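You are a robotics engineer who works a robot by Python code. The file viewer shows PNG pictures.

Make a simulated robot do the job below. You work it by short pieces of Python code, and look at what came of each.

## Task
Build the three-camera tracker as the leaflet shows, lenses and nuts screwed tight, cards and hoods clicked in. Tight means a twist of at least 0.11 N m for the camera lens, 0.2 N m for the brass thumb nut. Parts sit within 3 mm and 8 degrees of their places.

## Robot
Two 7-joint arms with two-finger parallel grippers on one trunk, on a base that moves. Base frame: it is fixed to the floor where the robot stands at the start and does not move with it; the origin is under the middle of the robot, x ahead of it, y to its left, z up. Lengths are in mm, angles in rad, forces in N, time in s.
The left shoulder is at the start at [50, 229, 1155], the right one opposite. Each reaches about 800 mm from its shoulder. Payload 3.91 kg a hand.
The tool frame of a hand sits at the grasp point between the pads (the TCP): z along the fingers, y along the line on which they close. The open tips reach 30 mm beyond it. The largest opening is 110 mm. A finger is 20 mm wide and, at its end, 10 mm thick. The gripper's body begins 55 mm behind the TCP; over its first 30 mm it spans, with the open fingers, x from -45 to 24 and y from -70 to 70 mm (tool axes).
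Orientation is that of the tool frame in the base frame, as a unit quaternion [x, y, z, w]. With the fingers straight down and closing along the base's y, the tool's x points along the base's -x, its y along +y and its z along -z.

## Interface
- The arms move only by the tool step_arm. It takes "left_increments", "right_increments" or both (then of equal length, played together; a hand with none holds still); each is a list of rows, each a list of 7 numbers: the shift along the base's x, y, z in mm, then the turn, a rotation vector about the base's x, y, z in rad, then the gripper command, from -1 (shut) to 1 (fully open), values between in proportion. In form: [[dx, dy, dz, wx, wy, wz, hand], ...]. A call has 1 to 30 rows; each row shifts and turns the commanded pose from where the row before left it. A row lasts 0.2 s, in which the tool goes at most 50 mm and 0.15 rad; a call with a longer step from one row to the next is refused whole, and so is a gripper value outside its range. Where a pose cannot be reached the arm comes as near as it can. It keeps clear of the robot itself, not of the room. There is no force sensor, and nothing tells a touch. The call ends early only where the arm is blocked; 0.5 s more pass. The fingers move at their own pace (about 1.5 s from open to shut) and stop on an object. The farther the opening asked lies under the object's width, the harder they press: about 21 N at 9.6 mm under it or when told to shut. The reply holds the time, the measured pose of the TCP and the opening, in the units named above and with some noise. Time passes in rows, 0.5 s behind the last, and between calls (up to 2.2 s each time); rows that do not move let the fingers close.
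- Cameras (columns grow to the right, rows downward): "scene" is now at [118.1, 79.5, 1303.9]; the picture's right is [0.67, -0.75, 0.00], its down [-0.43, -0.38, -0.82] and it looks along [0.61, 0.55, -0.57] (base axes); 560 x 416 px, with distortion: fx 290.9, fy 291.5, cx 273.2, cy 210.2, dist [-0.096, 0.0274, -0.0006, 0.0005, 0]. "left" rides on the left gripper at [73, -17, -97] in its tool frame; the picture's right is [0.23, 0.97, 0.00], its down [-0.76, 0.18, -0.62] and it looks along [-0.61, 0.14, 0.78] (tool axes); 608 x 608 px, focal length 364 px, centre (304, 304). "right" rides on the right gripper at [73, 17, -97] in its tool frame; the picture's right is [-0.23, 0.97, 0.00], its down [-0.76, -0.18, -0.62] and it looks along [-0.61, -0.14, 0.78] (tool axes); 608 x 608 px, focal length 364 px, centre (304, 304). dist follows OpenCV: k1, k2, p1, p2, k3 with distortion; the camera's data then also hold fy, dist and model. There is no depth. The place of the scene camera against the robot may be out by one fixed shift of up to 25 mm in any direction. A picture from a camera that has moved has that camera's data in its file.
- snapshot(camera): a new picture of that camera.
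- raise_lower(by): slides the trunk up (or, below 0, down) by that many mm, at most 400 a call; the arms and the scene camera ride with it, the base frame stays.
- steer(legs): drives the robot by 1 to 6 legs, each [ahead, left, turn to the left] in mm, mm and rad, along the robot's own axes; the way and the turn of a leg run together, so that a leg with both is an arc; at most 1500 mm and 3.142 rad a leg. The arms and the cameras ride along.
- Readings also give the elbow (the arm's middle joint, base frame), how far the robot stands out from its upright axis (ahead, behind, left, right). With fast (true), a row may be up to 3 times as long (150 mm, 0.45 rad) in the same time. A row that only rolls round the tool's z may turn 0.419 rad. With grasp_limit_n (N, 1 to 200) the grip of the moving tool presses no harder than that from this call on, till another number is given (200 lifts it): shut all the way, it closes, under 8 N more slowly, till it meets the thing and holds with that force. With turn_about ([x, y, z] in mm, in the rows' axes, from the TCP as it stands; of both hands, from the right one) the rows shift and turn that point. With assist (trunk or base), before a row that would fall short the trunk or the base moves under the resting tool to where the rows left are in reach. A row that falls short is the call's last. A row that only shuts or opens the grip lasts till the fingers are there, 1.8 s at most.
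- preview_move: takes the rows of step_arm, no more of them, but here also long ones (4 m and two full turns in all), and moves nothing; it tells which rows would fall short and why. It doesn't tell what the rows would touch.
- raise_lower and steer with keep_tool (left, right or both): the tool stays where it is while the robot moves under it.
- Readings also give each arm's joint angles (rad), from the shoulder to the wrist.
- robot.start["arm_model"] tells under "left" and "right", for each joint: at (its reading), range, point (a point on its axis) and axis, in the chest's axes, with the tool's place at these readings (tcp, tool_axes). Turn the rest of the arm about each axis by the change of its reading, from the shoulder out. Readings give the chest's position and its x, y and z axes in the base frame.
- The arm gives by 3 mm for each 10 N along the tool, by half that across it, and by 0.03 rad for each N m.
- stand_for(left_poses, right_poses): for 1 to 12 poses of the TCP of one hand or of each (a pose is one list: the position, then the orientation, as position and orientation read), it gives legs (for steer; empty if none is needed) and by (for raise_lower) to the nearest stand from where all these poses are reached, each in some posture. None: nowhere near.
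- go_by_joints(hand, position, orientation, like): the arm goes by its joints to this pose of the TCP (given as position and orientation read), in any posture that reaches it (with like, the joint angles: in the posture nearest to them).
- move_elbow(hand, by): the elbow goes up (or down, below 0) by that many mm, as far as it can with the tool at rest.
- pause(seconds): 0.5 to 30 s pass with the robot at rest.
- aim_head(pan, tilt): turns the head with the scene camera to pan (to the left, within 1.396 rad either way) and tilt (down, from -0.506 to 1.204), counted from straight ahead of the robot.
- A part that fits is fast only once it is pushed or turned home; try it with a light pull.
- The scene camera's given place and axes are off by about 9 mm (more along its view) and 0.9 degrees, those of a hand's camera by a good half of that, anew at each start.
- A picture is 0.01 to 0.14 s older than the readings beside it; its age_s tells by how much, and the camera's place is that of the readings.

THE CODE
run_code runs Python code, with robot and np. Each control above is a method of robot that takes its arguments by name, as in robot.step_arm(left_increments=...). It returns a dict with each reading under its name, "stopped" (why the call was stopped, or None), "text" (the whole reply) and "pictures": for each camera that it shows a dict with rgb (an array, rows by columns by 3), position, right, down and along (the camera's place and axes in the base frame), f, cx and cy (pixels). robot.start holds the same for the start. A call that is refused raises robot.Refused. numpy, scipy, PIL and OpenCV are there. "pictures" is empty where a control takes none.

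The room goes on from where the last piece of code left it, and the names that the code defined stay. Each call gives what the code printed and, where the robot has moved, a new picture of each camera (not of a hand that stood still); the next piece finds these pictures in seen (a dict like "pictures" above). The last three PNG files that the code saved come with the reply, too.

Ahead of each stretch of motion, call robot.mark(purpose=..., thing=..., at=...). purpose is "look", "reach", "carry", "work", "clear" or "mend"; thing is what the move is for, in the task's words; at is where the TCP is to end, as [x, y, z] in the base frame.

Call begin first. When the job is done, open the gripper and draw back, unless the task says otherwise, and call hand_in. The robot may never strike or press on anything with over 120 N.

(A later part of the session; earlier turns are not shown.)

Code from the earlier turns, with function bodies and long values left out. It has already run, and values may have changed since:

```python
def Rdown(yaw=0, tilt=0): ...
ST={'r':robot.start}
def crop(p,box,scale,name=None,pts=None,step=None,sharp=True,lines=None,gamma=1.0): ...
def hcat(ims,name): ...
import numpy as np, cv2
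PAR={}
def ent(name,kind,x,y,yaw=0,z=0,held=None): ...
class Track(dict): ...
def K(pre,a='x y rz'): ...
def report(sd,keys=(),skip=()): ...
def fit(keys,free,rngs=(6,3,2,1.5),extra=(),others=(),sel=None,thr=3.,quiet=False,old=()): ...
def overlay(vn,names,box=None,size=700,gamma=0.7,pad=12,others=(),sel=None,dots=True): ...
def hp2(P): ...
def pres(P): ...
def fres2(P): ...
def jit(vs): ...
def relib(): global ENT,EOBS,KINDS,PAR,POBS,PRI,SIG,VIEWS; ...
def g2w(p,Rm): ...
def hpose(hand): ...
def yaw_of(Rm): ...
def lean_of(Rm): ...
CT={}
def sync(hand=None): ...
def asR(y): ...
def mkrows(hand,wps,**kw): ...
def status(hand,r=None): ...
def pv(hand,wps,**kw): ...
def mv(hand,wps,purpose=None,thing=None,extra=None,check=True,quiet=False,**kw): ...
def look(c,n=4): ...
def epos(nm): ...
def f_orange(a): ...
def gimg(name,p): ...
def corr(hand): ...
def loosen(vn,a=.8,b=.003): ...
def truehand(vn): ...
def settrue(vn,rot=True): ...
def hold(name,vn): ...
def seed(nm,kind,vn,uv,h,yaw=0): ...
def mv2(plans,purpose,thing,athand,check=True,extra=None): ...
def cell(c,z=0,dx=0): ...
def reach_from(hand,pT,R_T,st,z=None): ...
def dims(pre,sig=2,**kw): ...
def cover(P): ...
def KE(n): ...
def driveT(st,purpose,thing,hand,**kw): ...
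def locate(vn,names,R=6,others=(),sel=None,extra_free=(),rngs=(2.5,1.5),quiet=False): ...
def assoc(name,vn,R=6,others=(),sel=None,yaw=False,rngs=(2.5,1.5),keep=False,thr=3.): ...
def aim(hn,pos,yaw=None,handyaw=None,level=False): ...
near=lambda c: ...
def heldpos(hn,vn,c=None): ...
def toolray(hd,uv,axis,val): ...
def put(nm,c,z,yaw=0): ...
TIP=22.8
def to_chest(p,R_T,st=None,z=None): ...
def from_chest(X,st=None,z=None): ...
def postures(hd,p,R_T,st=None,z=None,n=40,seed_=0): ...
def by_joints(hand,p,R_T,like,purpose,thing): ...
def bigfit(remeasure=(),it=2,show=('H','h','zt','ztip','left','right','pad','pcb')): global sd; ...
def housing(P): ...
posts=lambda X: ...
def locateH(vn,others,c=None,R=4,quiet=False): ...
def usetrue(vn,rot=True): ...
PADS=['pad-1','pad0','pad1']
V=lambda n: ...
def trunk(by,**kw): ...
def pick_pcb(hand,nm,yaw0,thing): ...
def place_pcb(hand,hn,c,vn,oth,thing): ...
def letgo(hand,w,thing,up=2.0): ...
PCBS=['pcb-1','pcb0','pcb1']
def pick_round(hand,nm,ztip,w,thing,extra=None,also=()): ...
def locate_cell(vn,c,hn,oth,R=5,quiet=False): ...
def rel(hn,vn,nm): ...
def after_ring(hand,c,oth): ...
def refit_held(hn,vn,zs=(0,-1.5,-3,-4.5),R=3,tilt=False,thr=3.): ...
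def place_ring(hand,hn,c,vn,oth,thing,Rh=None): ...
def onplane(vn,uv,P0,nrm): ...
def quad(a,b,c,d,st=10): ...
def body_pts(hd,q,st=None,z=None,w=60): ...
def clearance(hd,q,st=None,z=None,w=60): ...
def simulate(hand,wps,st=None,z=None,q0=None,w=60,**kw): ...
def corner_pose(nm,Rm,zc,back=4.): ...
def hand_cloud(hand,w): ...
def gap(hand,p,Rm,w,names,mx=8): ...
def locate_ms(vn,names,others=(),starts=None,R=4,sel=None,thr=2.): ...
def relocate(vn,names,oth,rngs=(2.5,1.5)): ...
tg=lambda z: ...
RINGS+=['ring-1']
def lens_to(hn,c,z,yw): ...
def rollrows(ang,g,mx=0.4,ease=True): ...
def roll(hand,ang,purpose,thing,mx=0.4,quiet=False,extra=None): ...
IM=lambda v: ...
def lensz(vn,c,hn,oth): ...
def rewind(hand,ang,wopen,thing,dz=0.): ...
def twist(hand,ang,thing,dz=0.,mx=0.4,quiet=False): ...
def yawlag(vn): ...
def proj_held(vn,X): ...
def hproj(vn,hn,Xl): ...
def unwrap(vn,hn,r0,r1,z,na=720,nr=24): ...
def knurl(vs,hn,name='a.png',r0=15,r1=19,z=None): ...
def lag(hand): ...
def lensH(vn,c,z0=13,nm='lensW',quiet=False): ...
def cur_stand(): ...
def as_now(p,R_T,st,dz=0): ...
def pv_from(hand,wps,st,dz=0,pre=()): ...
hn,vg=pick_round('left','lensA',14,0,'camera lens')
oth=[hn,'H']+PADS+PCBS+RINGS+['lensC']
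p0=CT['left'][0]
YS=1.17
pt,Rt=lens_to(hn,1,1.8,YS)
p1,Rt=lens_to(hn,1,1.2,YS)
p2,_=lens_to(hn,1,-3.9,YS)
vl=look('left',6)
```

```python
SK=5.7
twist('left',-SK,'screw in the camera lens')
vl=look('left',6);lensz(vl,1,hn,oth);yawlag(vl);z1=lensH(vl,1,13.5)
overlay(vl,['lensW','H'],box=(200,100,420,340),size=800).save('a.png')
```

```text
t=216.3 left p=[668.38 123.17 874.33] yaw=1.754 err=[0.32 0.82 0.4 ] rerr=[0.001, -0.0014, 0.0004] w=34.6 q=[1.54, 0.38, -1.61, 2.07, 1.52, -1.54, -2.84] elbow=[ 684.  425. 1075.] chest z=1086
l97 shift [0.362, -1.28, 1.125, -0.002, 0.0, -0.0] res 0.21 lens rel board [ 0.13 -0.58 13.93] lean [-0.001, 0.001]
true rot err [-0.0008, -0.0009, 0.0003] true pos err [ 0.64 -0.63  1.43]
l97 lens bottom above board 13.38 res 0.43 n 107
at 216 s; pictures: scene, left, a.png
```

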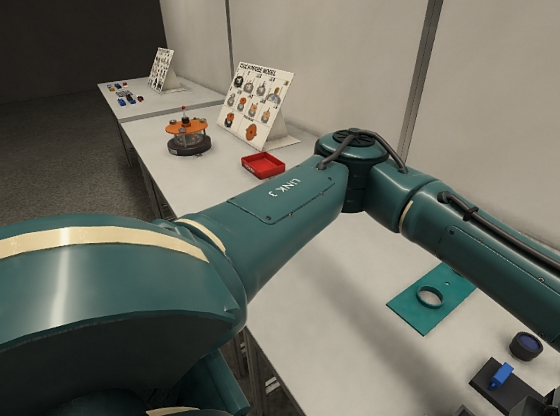

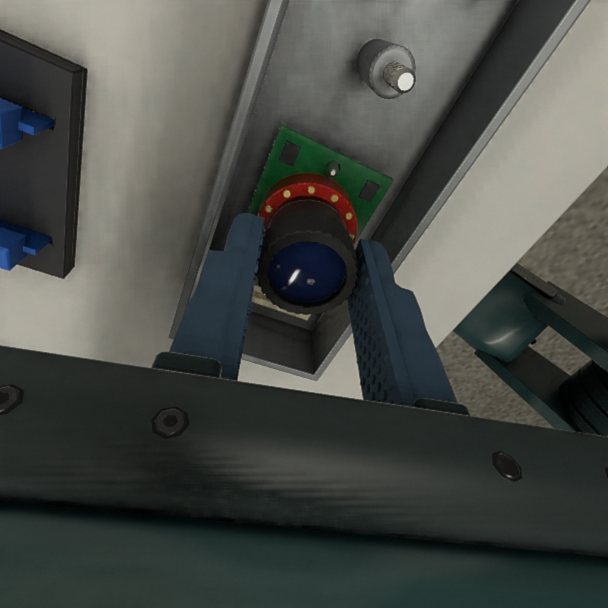

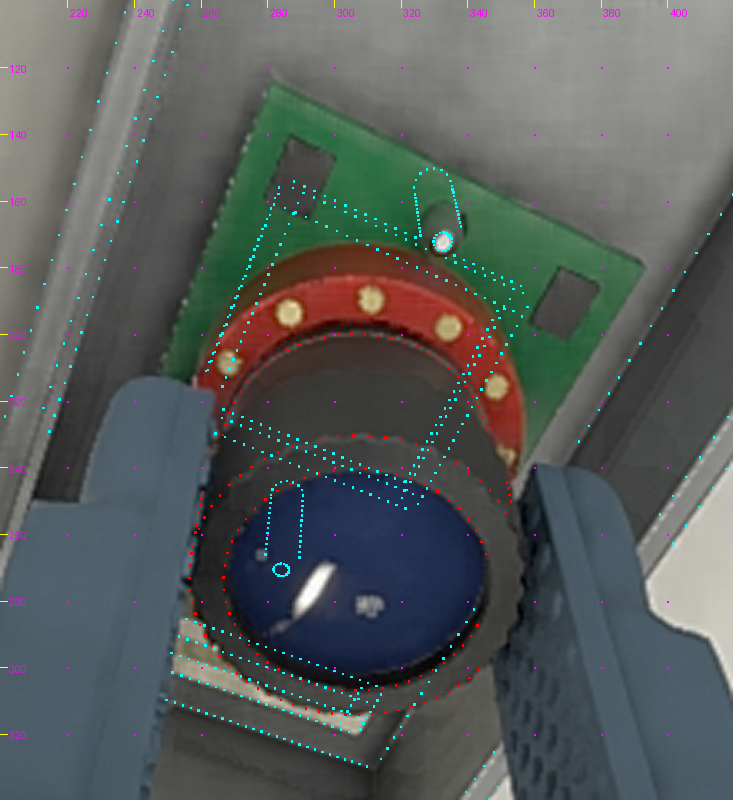

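```python
for k in range(2):
    rewind('left',SK,43,'screw in the camera lens: wind the wrist back and grip again')
    v0=look('left',4)
    twist('left',-SK,'screw in the camera lens',dz=-0.8)
    vl=look('left',6);lensz(vl,1,hn,oth);yawlag(vl);z1=lensH(vl,1,13-k)
    knurl([v0,vl],hn,'k%d.png'%k)
    if lag('left')>0.007: print('resists');break
```

```text
t=220.9 left p=[669.2  123.42 873.16] yaw=1.177 err=[ 1.13  1.07 -0.77] rerr=[0.0004, -0.0021, 0.0072] w=34.2 q=[1.36, 0.38, -1.45, 2.07, 1.42, -1.7, 2.85] elbow=[ 676.  425. 1026.] chest z=1088
t=224.5 left p=[668.28 123.27 872.17] yaw=1.753 err=[ 0.21  0.92 -0.96] rerr=[0.0037, -0.0029, -0.0005] w=34.2 q=[1.55, 0.38, -1.62, 2.07, 1.52, -1.53, -2.84] elbow=[ 681.  422. 1076.] chest z=1084
l99 shift [0.408, -1.151, 0.682, -0.001, -0.0, 0.001] res 0.21 lens rel board [ 0.15 -0.18 11.36] lean [-0.003, -0.003]
true rot err [0.0027, -0.0029, 0.0003] true pos err [ 0.58 -0.36 -0.34]
l99 lens bottom above board 12.03 res 0.51 n 104
t=228.8 left p=[668.52 122.73 873.22] yaw=1.178 err=[0.45 0.38 0.09] rerr=[0.0003, 0.0002, 0.0075] w=34.1 q=[1.4, 0.38, -1.48, 2.07, 1.44, -1.67, 2.86] elbow=[ 680.  423. 1037.] chest z=1084
t=232.4 left p=[667.65 123.78 872.14] yaw=1.752 err=[-0.41  1.43 -0.19] rerr=[-0.001, -0.003, -0.0007] w=33.9 q=[1.54, 0.38, -1.62, 2.07, 1.51, -1.53, -2.84] elbow=[ 682.  427. 1076.] chest z=1087
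l101 shift [1.062, -1.836, 0.458, -0.001, -0.0, 0.003] res 0.21 lens rel board [ 0.02 -0.56 11.12] lean [-0.003, 0.002]
true rot err [-0.0017, -0.0031, 0.0027] true pos err [ 0.44 -0.58  0.22]
l101 lens bottom above board 12.04 res 0.56 n 97
at 232 s; pictures: scene, k0.png, k1.png
```

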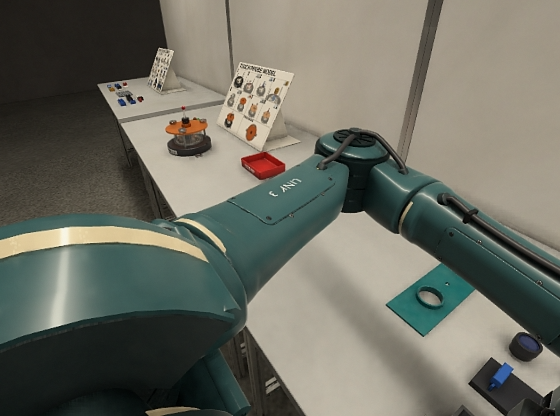

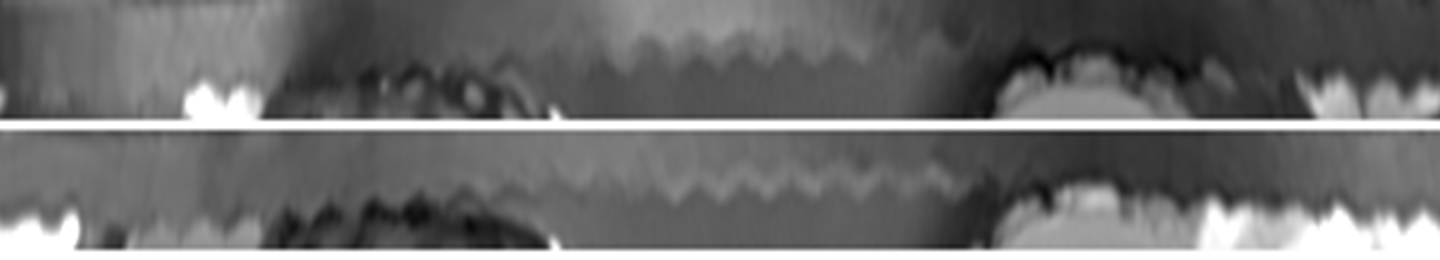

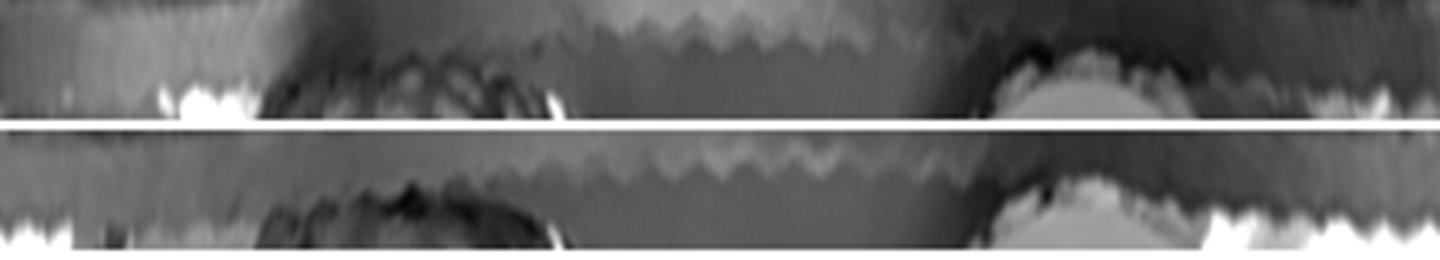

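```python
rewind('left',SK,43,'screw in the camera lens: wind the wrist back and grip again')
vs=[look('left',6)];lensz(vs[-1],1,hn,oth);yawlag(vs[-1]);lensH(vs[-1],1,12)
twist('left',-2.65,'screw in the camera lens',dz=-0.3)
vs.append(look('left',6));lensz(vs[-1],1,hn,oth);yawlag(vs[-1]);lensH(vs[-1],1,11.5)
knurl(vs,hn)
```

```text
t=237.1 left p=[668.42 124.   872.45] yaw=1.172 err=[0.35 1.65 0.12] rerr=[0.0032, -0.0007, 0.0018] w=33.9 q=[1.42, 0.38, -1.5, 2.07, 1.45, -1.66, 2.85] elbow=[ 678.  424. 1039.] chest z=1085
l102 shift [-0.218, -1.961, -0.562, 0.0, 0.001, -0.0] res 0.30 lens rel board [-0.31 -0.07 10.47] lean [0.0, -0.003]
true rot err [0.0035, 0.0003, 0.0013] true pos err [ 0.06 -0.3  -0.44]
l102 lens bottom above board 11.47 res 0.70 n 94
t=239.3 left p=[667.04 124.18 871.48] yaw=-1.473 err=[-1.02  1.83 -0.55] rerr=[-0.0014, 0.0007, 0.007] w=34.8 q=[1.49, 0.39, -1.57, 2.07, 1.49, -1.58, 0.22] elbow=[ 681.  424. 1061.] chest z=1085
l103 shift [0.925, 0.145, 0.186, 0.0, -0.0, 0.004] res 0.27 lens rel board [-0.17  1.54 10.24] lean [0.0, 0.001]
true rot err [-0.0013, 0.0004, 0.011] true pos err [ 0.19  2.08 -0.36]
l103 lens bottom above board 11.38 res 0.30 n 106
at 239 s; pictures: scene, left, a.png
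```

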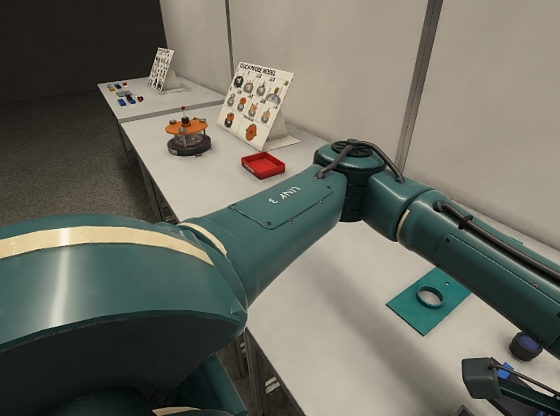

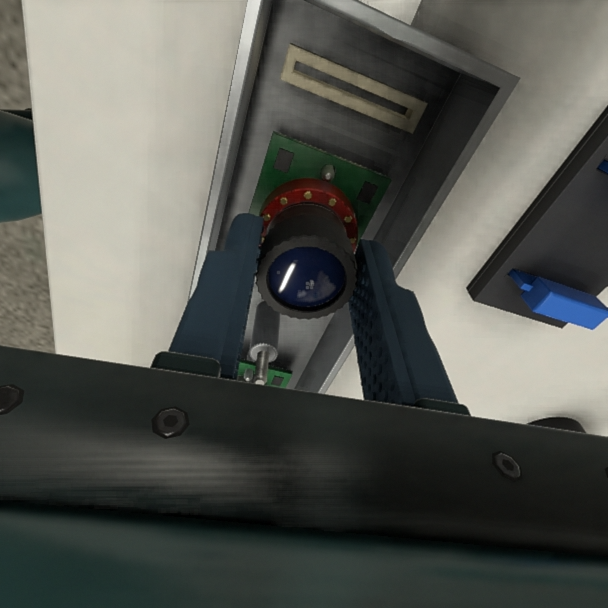

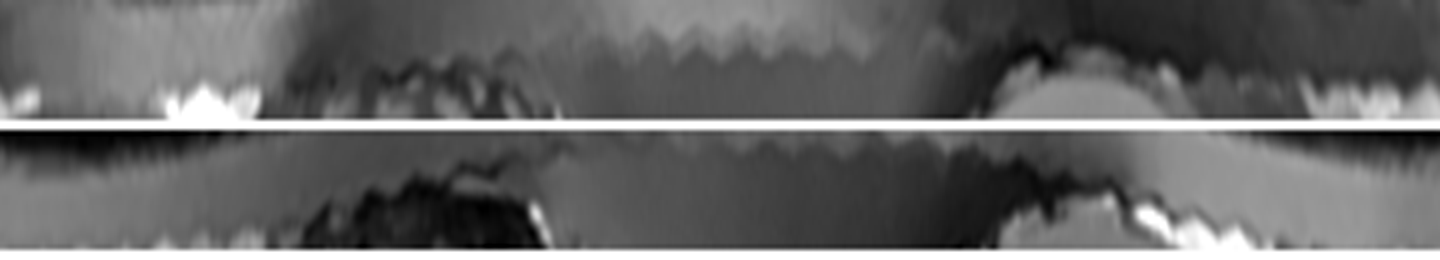

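```python
v0=vs[-1]
twist('left',-0.11,'tighten the camera lens')
v2=look('left',6);lensz(v2,1,hn,oth);yawlag(v2);lensH(v2,1,11.3)
refit_held(hn,v2,zs=(0,1.5,3));knurl([v0,v2],hn)
```

```text
t=240.1 left p=[668.41 124.04 872.63] yaw=-1.584 err=[0.35 1.69 0.6 ] rerr=[0.0004, -0.0034, 0.0056] w=34.2 q=[1.49, 0.38, -1.57, 2.07, 1.49, -1.58, 0.1] elbow=[ 682.  424. 1061.] chest z=1085
l104 shift [0.159, -0.091, -0.879, 0.001, 0.001, -0.001] res 0.23 lens rel board [-0.04  1.27 10.21] lean [-0.002, -0.002]
true rot err [0.0017, -0.002, 0.0043] true pos err [ 0.28  1.71 -0.4 ]
l104 lens bottom above board 11.54 res 0.35 n 98
lensAh [2.023, 0.249, -36.222, 0.0, 0.0, 0.199] res 0.21 n 120
at 240 s; pictures: scene, left, a.png
```

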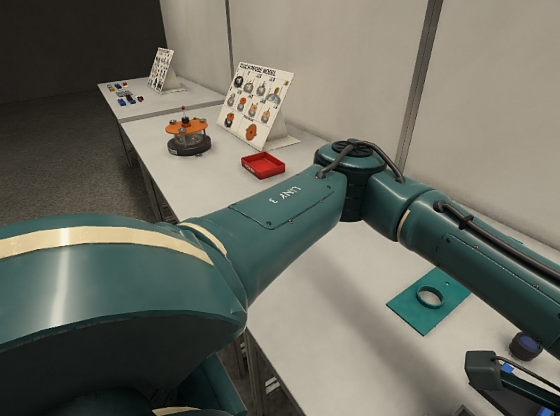

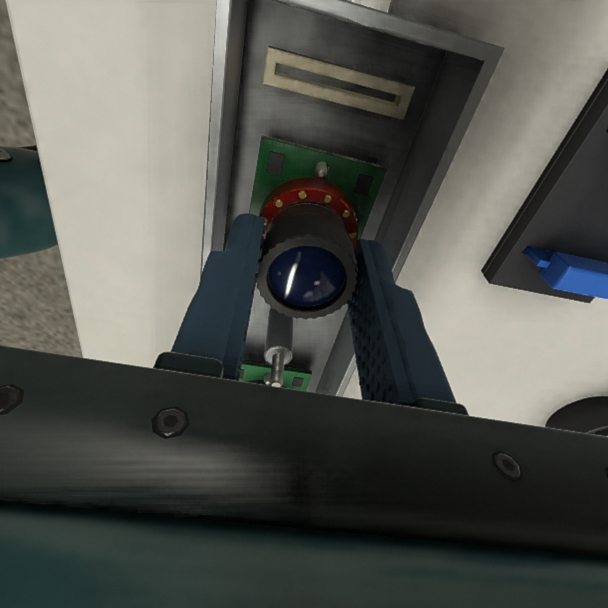

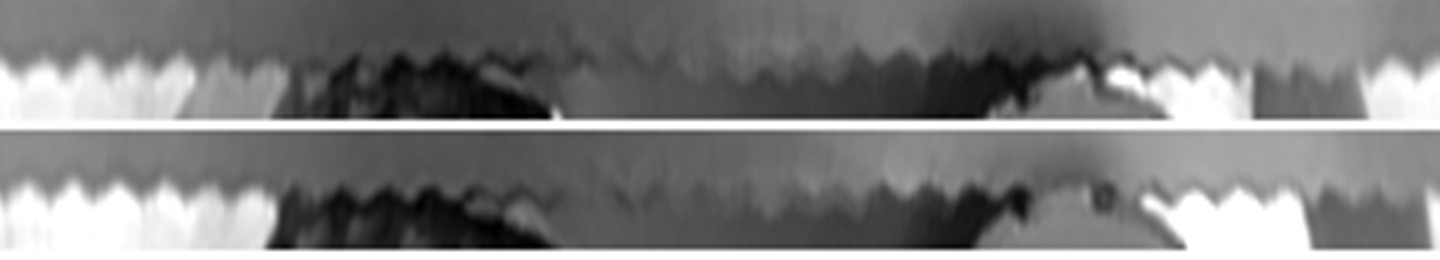

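```python
import linecache
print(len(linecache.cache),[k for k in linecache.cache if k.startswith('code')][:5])
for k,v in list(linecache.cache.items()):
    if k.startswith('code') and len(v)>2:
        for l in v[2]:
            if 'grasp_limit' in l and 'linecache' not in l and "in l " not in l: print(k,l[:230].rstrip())
print(ST['r']['text'])
```

```text
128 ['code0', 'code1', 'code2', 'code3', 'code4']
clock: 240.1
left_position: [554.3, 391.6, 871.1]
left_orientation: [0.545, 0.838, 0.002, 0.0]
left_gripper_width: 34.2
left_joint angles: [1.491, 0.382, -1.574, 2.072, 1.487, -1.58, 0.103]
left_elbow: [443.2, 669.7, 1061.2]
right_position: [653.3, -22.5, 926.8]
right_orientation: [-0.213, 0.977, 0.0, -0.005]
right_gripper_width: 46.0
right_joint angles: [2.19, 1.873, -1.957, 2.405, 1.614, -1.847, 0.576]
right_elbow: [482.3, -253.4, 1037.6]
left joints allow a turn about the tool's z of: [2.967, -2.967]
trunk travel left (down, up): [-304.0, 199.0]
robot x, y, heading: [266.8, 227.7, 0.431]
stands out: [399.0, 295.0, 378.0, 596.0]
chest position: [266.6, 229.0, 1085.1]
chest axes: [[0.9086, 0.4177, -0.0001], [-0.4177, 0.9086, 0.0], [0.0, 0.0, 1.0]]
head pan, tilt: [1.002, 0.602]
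at 240 s; pictures: none, as the robot has not moved
```

```python
q=cell(1,17.);ent('lensA','lens',q[0],q[1],0,17+11.2)
letgo('left',52,'camera lens',up=0)
p0=CT['left'][0];y0=yaw_of(CT['left'][1]);pB=epos('lensB')
mv('left',[(p0+[0,0,20],Rdown(y0+0.15),None,16),(p0+[25,7,42],Rdown(y0+0.4),None,25),((pB[0]-30,pB[1]-8,895),Rdown(-0.25),None,40),((pB[0],pB[1],PAR['zt']+TIP+42),Rdown(0.0),None,25)],'reach','camera lens (the last one)')
vl=look('left',6);locate(vl,['lensB'],R=6);usetrue(vl,False);print(CT['left'][0]-epos('lensB'))
overlay(vl,['lensB','nutA','cardA','cardB'],box=(0,0,608,420),size=1100).save('a.png')
```

```text
t=243.7 left p=[879.49 184.21 871.35] yaw=0.005 err=[-1.19  0.4  -0.97] rerr=[0.0039, 0.003, 0.0046] w=52.0 q=[1.5, 0.35, -1.54, 1.28, 1.51, -1.57, 0.94] elbow=[ 684.  411. 1067.] chest z=1085
l105 shift [-0.25 -0.51  0.74] [0.0, -0.0003, -0.0004] sd [0.35 0.37 0.26]

lensB/l105:153,0.23
[-1.4  -0.14 64.59]
at 244 s; pictures: scene, left, a.png
```

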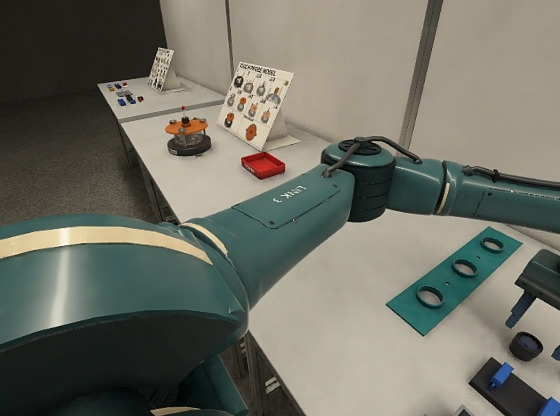

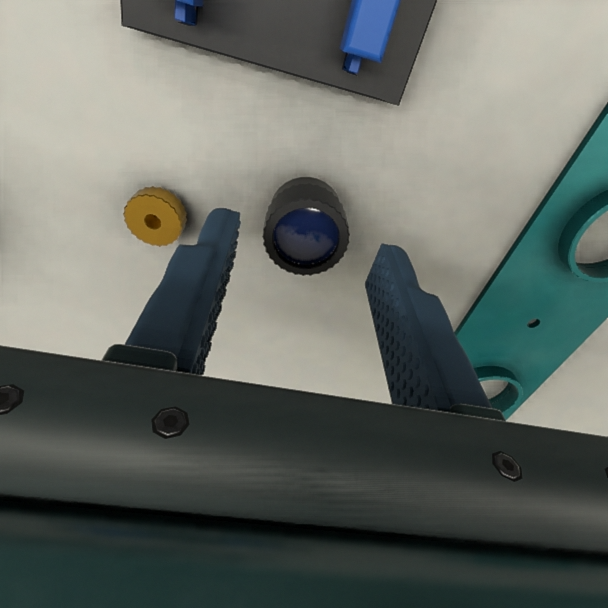

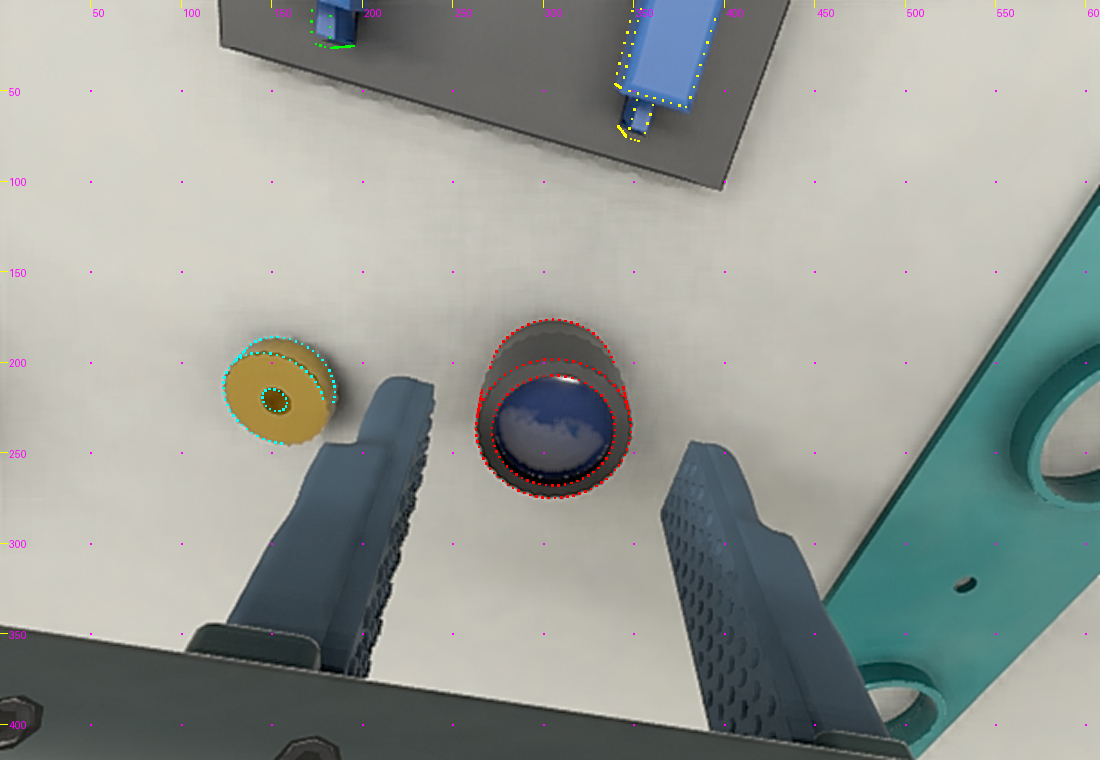

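```python
hn,vg=pick_round('left','lensB',14,0,'camera lens')
oth=[hn,'H']+PADS+PCBS+RINGS+['lensC','lensA']
p0=CT['left'][0];YS=1.15
pt,Rt=lens_to(hn,0,14,YS)
mv('left',[(p0+[0,0,5],None,None,4),(p0+[-10,-14,50],Rdown(0.1),None,25),((740,55,918),Rdown(0.7),None,45),(pt+[12,6,18],Rdown(1.05),None,36),(pt,Rt,None,14)],'carry','camera lens to the middle camera mount')
vl=look('left',6);locate_cell(vl,0,hn,oth);rel(hn,vl,'pcb0')
overlay(vl,['H',hn,'pcb0'],size=1000).save('a.png')
```

```text
t=245.9 left p=[882.37 184.07 844.61] yaw=0.003 err=[1.68 0.25 0.29] rerr=[0.0019, 0.0002, 0.0035] w=34.2 q=[1.45, 0.34, -1.55, 1.26, 1.47, -1.52, 0.93] elbow=[ 685.  412. 1050.] chest z=1085
l106 shift [-1.31 -0.58 -0.71] [0.0013, -0.0008, -0.0002] sd [0.29 0.32 0.22]

lensB/l106:117,0.37
lensBh [-0.483, 0.106, -36.459, -0.003, 0.001, -0.003]
t=249.1 left p=[669.75  -0.38 890.49] yaw=1.150 err=[ 1.24  1.39 -0.9 ] rerr=[-0.0004, -0.0013, 0.0003] w=34.2 q=[1.52, -0.02, -1.54, 1.71, 1.53, -1.61, 2.88] elbow=[ 694.  300. 1071.] chest z=1084
l107 shift [-0.72 -1.42  0.94] [-0.0001, 0.0018, -0.0009] sd [0.3  0.23 0.15] res 0.21
pcb0 at [ 0.11 -0.6  17.  ] n 111 res 0.28
lensBh from pcb0 [ 0.5   0.65 30.41] lean [0.001, 0.0]
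at 249 s; pictures: scene, left, a.png
```

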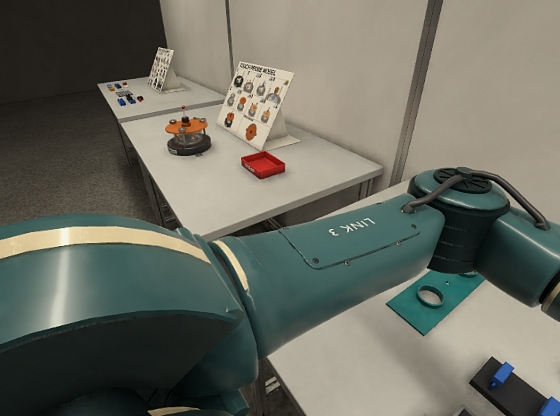

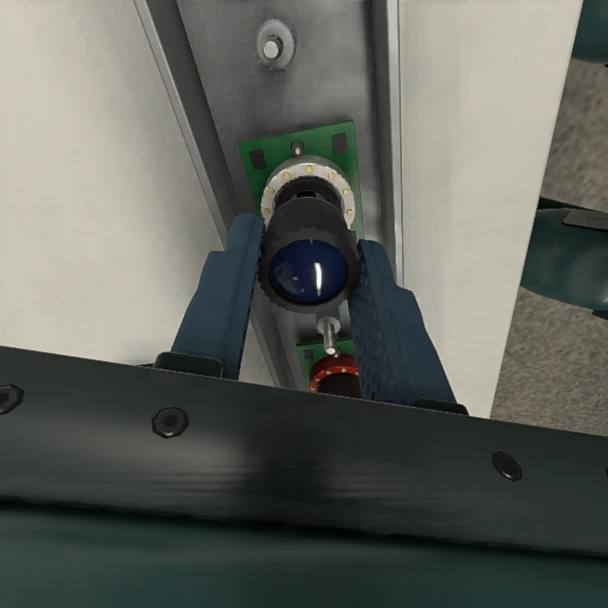

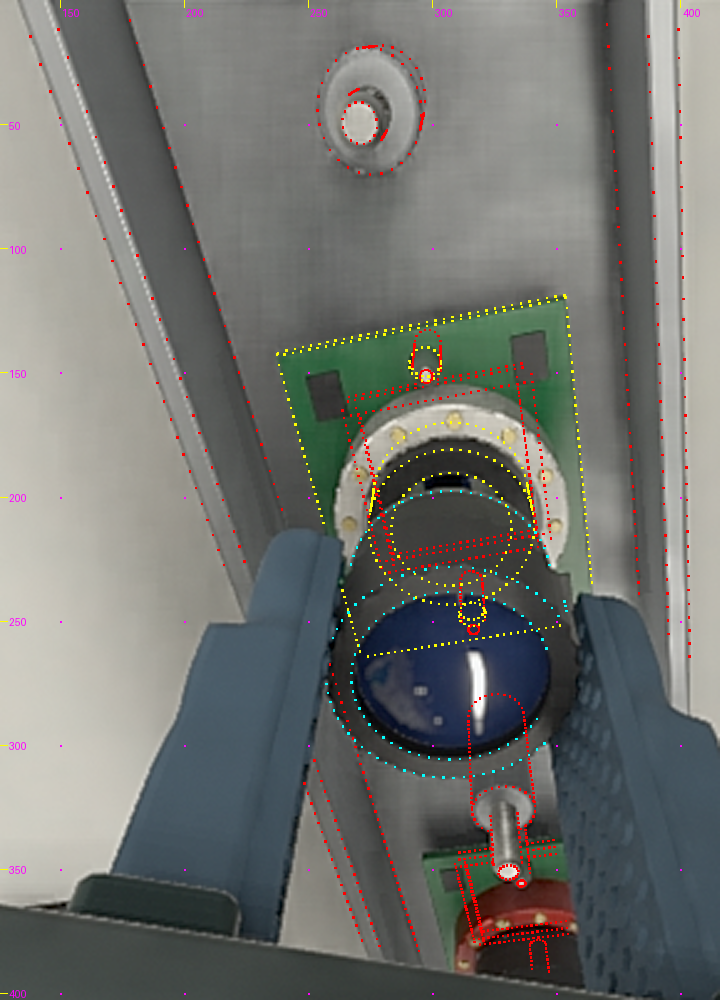

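```python
PAR[hn+'.x'],PAR[hn+'.y'],PAR[hn+'.z']=-0.35,0.08,-36.65
usetrue(vl,False);YS=1.14
pt,Rt=lens_to(hn,0,1.6,YS)
mv('left',[(pt,Rt,None,6)],'carry','camera lens to the middle camera mount')
vl=look('left',6);locate_cell(vl,0,hn,oth);q=rel(hn,vl,'pcb0')
if np.hypot(q[0],q[1])<1.2 and q[2]>17.2:
    usetrue(vl,False)
    p1,Rt=lens_to(hn,0,1.0,YS);p2,_=lens_to(hn,0,-3.9,YS)
    mv('left',[(p1,Rt,None,1.5),(p2,Rt,None,1.5)],'carry','camera lens into the middle camera mount',ease=False)
    vl=look('left',6);locate_cell(vl,0,hn,oth);rel(hn,vl,'pcb0');yawlag(vl);lensH(vl,0,14)
```

```text
t=250.4 left p=[668.22  -0.7  880.15] yaw=1.140 err=[-0.1   1.9   0.97] rerr=[0.0018, -0.0011, -0.0] w=34.2 q=[1.5, -0.02, -1.56, 1.71, 1.5, -1.6, 2.88] elbow=[ 697.  301. 1064.] chest z=1084
l108 shift [ 0.47 -1.7  -0.5 ] [-0.0013, 0.0008, 0.0012] sd [0.27 0.19 0.13] res 0.22
pcb0 at [ 0.13 -0.14 17.  ] n 63 res 0.13
lensBh from pcb0 [ 0.2  -0.36 18.38] lean [-0.0, -0.001]
t=251.4 left p=[668.37  -0.25 875.31] yaw=1.138 err=[0.03 1.88 1.63] rerr=[0.0012, -0.0012, -0.0015] w=34.2 q=[1.5, -0.02, -1.56, 1.71, 1.5, -1.59, 2.88] elbow=[ 695.  299. 1060.] chest z=1084
l109 shift [-0.14 -1.85 -0.32] [-0.0005, 0.0017, 0.0013] sd [0.26 0.17 0.13] res 0.22
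pcb0 at [-0.34 -0.48 17.  ] n 57 res 0.13
lensBh from pcb0 [ 0.08  0.36 13.76] lean [0.0, -0.001]
true rot err [0.0007, 0.0005, -0.0002] true pos err [-0.37 -0.    1.25]
l109 lens bottom above board 13.67 res 0.52 n 95
at 251 s; pictures: scene, left
```

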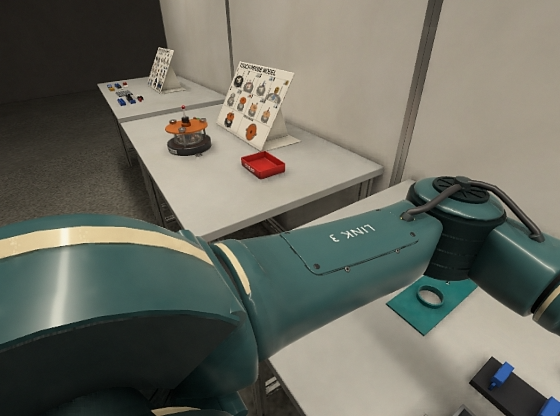

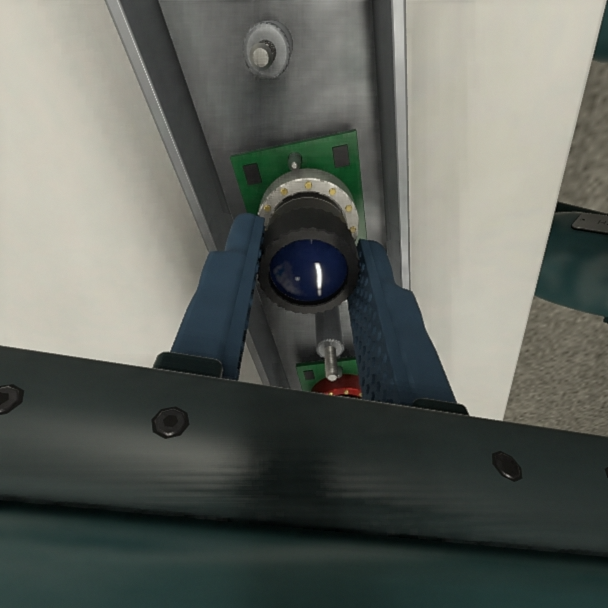

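```python
SK=5.6;vs=[vl]
twist('left',-SK,'screw in the camera lens',dz=-0.4)
vl=look('left',6);lensz(vl,0,hn,oth);yawlag(vl);z1=lensH(vl,0,13.);vs.append(vl)
if z1<13.5:
  for k in range(2):
    rewind('left',SK,43,'screw in the camera lens: wind the wrist back and grip again')
    vs.append(look('left',4))
    twist('left',-SK,'screw in the camera lens',dz=-0.8)
    vl=look('left',6);lensz(vl,0,hn,oth);yawlag(vl);z1=lensH(vl,0,12.3-k*.7);vs.append(vl)
    if lag('left')>0.005: print('resists');break
knurl(vs,hn,r0=14.5,r1=19.5)
```

```text
t=255.1 left p=[668.81  -1.18 873.83] yaw=1.821 err=[0.47 0.95 0.56] rerr=[-0.0016, 0.0068, -0.0019] w=34.2 q=[1.55, -0.02, -1.62, 1.71, 1.55, -1.52, -2.73] elbow=[ 695.  301. 1078.] chest z=1085
l110 shift [-0.085, -0.676, 0.425, -0.0, 0.0, 0.001] res 0.22 lens rel board [ 0.4  -0.04 13.09] lean [0.007, 0.002]
true rot err [-0.0017, 0.0072, -0.0013] true pos err [0.31 0.24 0.98]
l110 lens bottom above board 13.13 res 0.61 n 95
t=259.4 left p=[668.99  -0.91 872.91] yaw=1.146 err=[ 0.65  1.23 -0.37] rerr=[0.003, 0.0006, 0.0057] w=34.9 q=[1.49, -0.03, -1.57, 1.71, 1.49, -1.58, 2.88] elbow=[ 697.  297. 1063.] chest z=1084
t=263.0 left p=[668.04  -1.36 872.18] yaw=1.822 err=[-0.31  0.78 -0.3 ] rerr=[-0.0024, 0.0039, -0.0014] w=34.8 q=[1.56, -0.02, -1.62, 1.71, 1.55, -1.52, -2.72] elbow=[ 698.  300. 1077.] chest z=1084
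l112 shift [0.566, -0.772, 0.192, -0.001, 0.0, 0.003] res 0.22 lens rel board [ 0.29 -0.46 11.17] lean [0.004, 0.003]
true rot err [-0.0029, 0.004, 0.0014] true pos err [ 0.07 -0.14 -0.14]
l112 lens bottom above board 12.65 res 0.47 n 103
t=267.5 left p=[668.07  -0.02 872.53] yaw=1.142 err=[-0.28  2.12  0.05] rerr=[0.0007, 0.0018, 0.0016] w=34.4 q=[1.51, -0.02, -1.57, 1.71, 1.51, -1.58, 2.88] elbow=[ 698.  302. 1061.] chest z=1082
t=271.2 left p=[667.89  -0.99 870.98] yaw=1.827 err=[-0.45  1.15 -0.7 ] rerr=[0.0052, 0.001, 0.0038] w=34.1 q=[1.56, -0.03, -1.63, 1.71, 1.55, -1.52, -2.72] elbow=[ 697.  299. 1081.] chest z=1085
l114 shift [0.709, -1.345, 1.164, -0.002, 0.001, 0.001] res 0.21 lens rel board [ 0.39 -0.49 10.89] lean [0.002, -0.003]
true rot err [0.0034, 0.0019, 0.0048] true pos err [ 0.1  -0.41  0.39]
l114 lens bottom above board 11.30 res 0.38 n 98
at 271 s; pictures: scene, left, a.png
```

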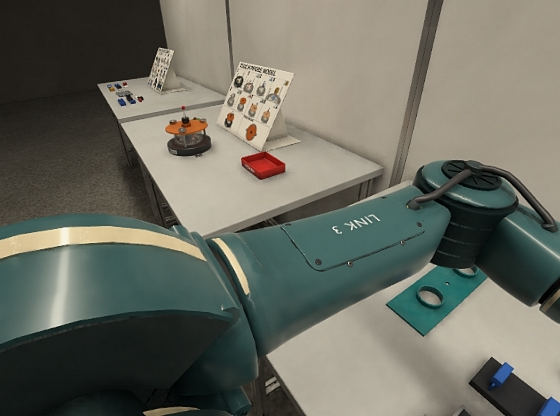

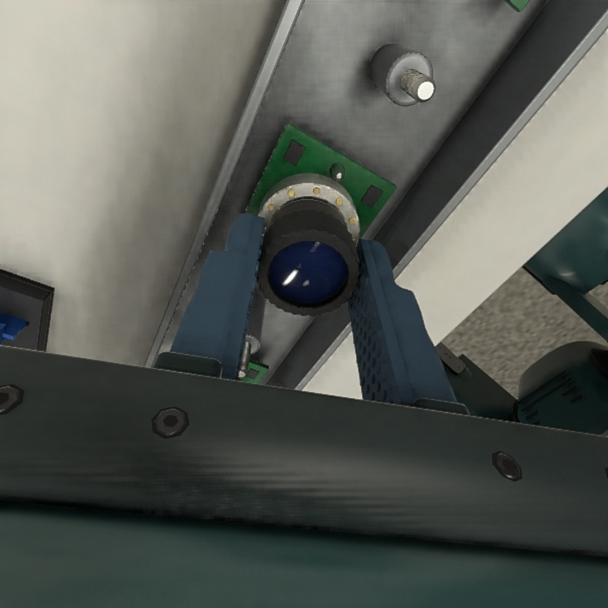

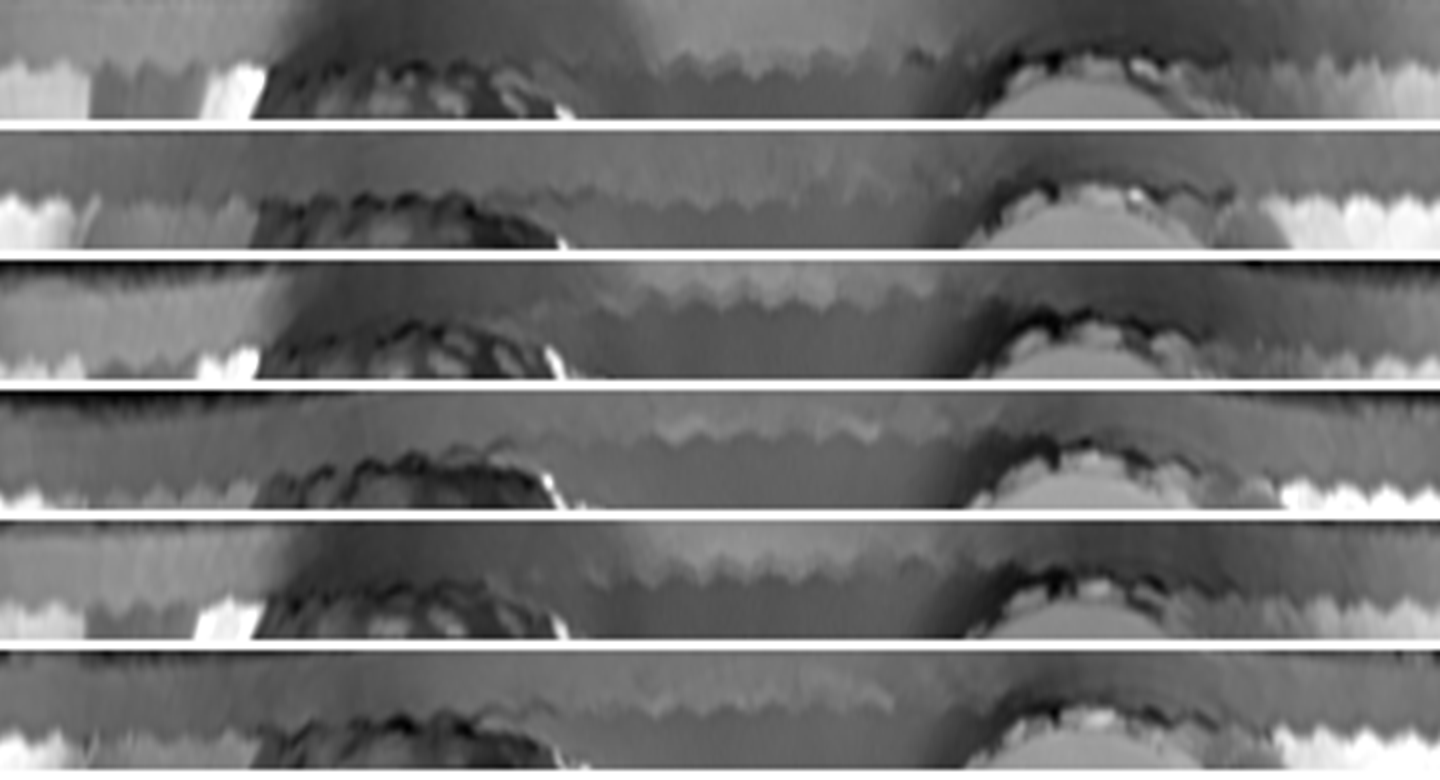

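```python
v0=vl
twist('left',-0.11,'tighten the camera lens')
v2=look('left',6);lensz(v2,0,hn,oth);yawlag(v2);lensH(v2,0,11.3)
refit_held(hn,v2,zs=(0,1.5,3));knurl([v0,v2],hn)
```

```text
t=271.9 left p=[667.69  -1.35 871.4 ] yaw=1.720 err=[-0.66  0.78 -0.28] rerr=[0.0004, 0.0025, 0.007] w=34.1 q=[1.56, -0.03, -1.63, 1.71, 1.55, -1.51, -2.83] elbow=[ 698.  297. 1077.] chest z=1085
l115 shift [0.518, -1.042, 0.391, 0.001, 0.0, 0.003] res 0.20 lens rel board [-0.09 -0.44 10.66] lean [0.003, -0.001]
true rot err [0.001, 0.0027, 0.0096] true pos err [-0.32 -0.27  0.15]
l115 lens bottom above board 11.32 res 0.53 n 98
lensBh [-0.207, 0.134, -35.531, 0.0, 0.0, -0.003] res 0.35 n 121
at 272 s; pictures: scene, left, a.png
```

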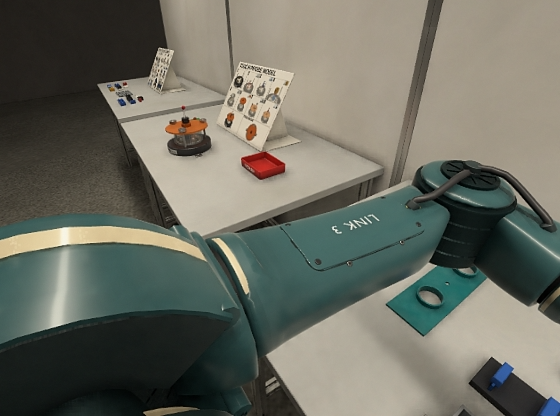

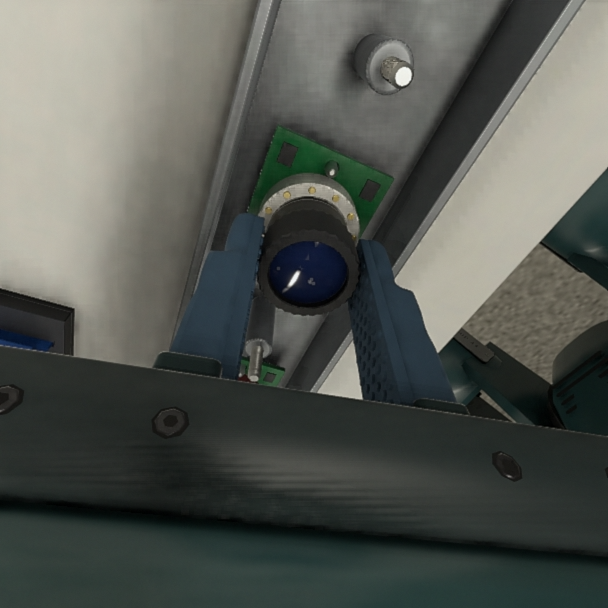

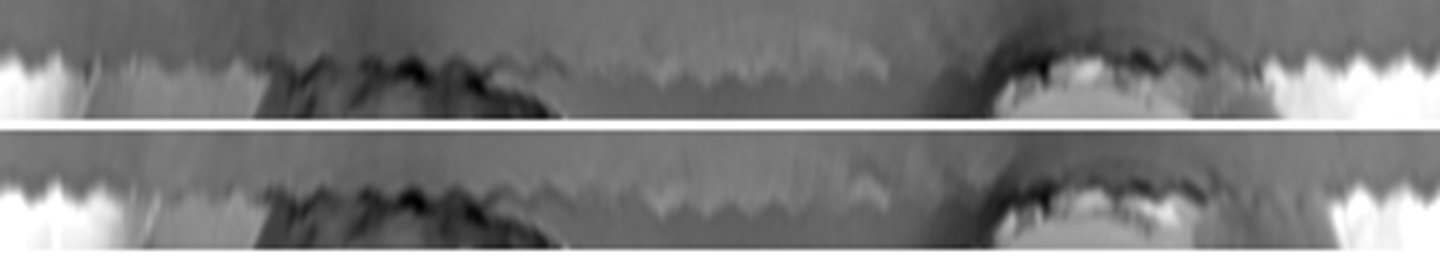

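```python
v0=v2
twist('left',-0.09,'tighten the camera lens')
v2=look('left',6);lensz(v2,0,hn,oth);yawlag(v2);lensH(v2,0,11.3)
knurl([v0,v2],hn)
```

```text
t=272.8 left p=[668.09  -0.81 871.85] yaw=1.624 err=[-0.25  1.33  0.18] rerr=[-0.0025, 0.0016, 0.0005] w=34.1 q=[1.55, -0.02, -1.63, 1.71, 1.55, -1.51, -2.92] elbow=[ 698.  298. 1080.] chest z=1085
l116 shift [0.15, -1.282, -0.242, 0.0, 0.001, 0.001] res 0.16 lens rel board [-0.19 -0.12 11.59] lean [0.003, 0.002]
true rot err [-0.0024, 0.003, 0.0015] true pos err [-0.31  0.03 -0.03]
l116 lens bottom above board 11.52 res 0.41 n 104
at 273 s; pictures: scene, left, a.png
```

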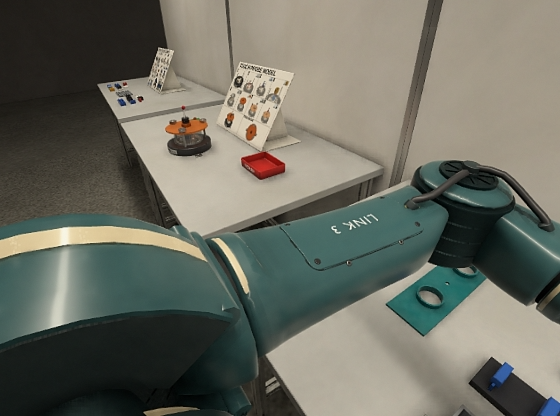

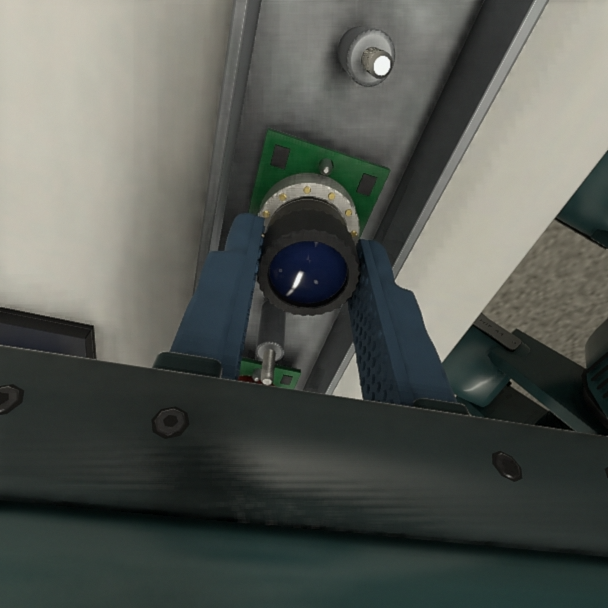

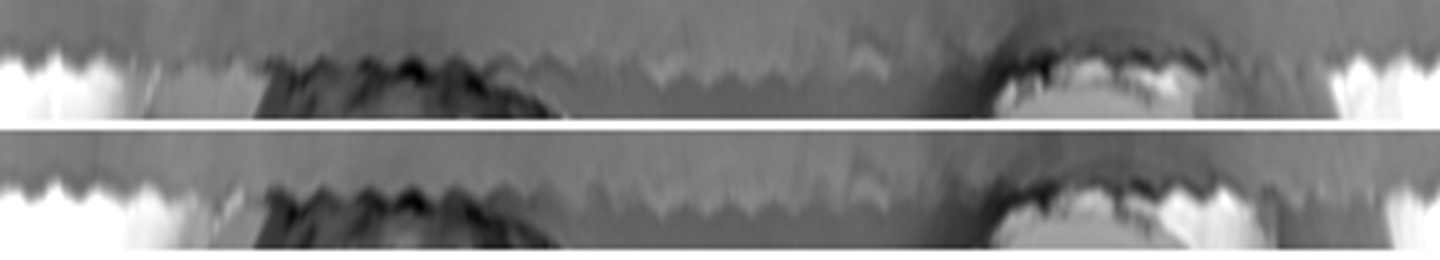

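```python
rewind('left',5.6,43,'screw in the camera lens: wind the wrist back and grip again')
vs=[look('left',6)];lensz(vs[-1],0,hn,oth);yawlag(vs[-1]);lensH(vs[-1],0,11.5)
twist('left',-2.26,'screw in the camera lens',dz=-0.2)
vs.append(look('left',6));lensz(vs[-1],0,hn,oth);yawlag(vs[-1]);lensH(vs[-1],0,11.5)
refit_held(hn,vs[-1],zs=(0,1.5));knurl(vs,hn)
```

```text
t=277.1 left p=[668.67  -1.29 872.18] yaw=0.949 err=[0.33 0.84 0.51] rerr=[0.0031, -0.0025, 0.0088] w=34.1 q=[1.52, -0.03, -1.58, 1.71, 1.52, -1.57, 2.68] elbow=[ 698.  300. 1063.] chest z=1081
l117 shift [-0.424, -0.668, -0.439, -0.0, 0.001, -0.001] res 0.21 lens rel board [ 0.04  0.29 11.65] lean [-0.001, -0.003]
true rot err [0.003, -0.0012, 0.0073] true pos err [-0.13  0.13  0.03]
l117 lens bottom above board 11.41 res 0.46 n 88
t=279.1 left p=[667.88  -1.38 870.81] yaw=-1.309 err=[-0.46  0.75 -0.67] rerr=[-0.0023, 0.0069, 0.0113] w=34.4 q=[1.53, -0.02, -1.6, 1.71, 1.53, -1.54, 0.42] elbow=[ 698.  298. 1074.] chest z=1084
l118 shift [-0.207, 1.178, 0.835, 0.0, -0.001, -0.0] res 0.27 lens rel board [-0.38  2.25 11.61] lean [0.006, 0.002]
true rot err [-0.0021, 0.006, 0.0111] true pos err [-0.59  1.94  0.19]
l118 lens bottom above board 11.01 res 0.70 n 93
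lensBh [1.798, 0.226, -35.794, 0.0, 0.0, -0.003] res 0.43 n 124
at 279 s; pictures: scene, left, a.png
```

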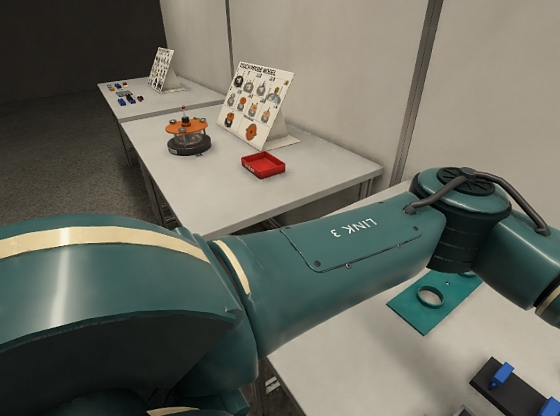

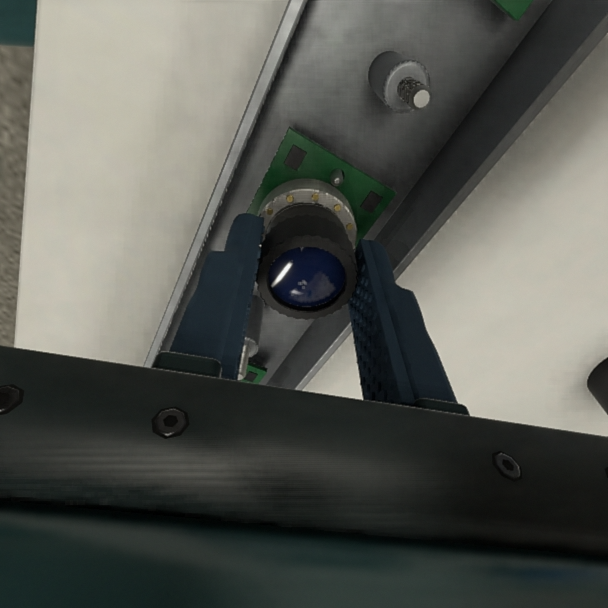

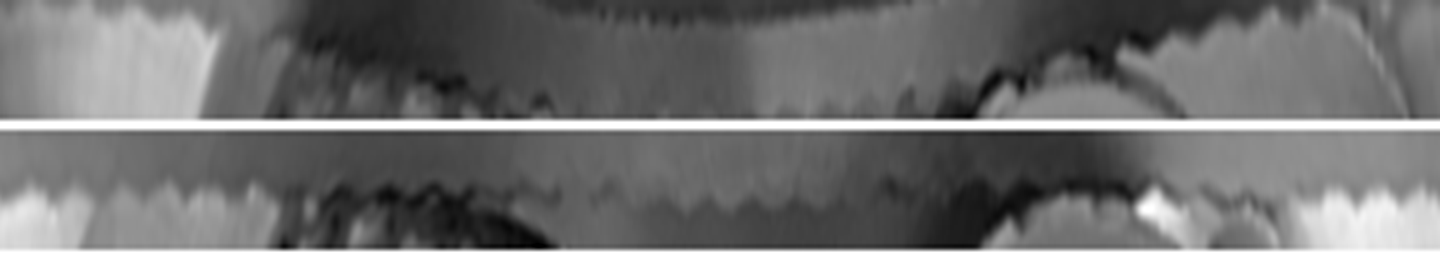

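```python
v0=vs[-1]
twist('left',-0.11,'tighten the camera lens')
v2=look('left',6);lensz(v2,0,hn,oth);yawlag(v2);lensH(v2,0,11.3)
knurl([v0,v2],hn)
```

```text
t=279.7 left p=[668.5   -0.26 872.74] yaw=-1.410 err=[0.16 1.88 1.26] rerr=[-0.0026, 0.0015, 0.0198] w=34.0 q=[1.53, -0.02, -1.61, 1.71, 1.53, -1.54, 0.32] elbow=[ 698.  298. 1074.] chest z=1084
l119 shift [-0.688, 0.205, -1.011, 0.0, 0.0, -0.0] res 0.29 lens rel board [ 0.25  0.44 11.39] lean [0.002, 0.002]
true rot err [-0.0022, 0.0016, 0.0196] true pos err [-0.56  2.12  0.22]
l119 lens bottom above board 11.10 res 0.60 n 95
at 280 s; pictures: scene, left, a.png
```

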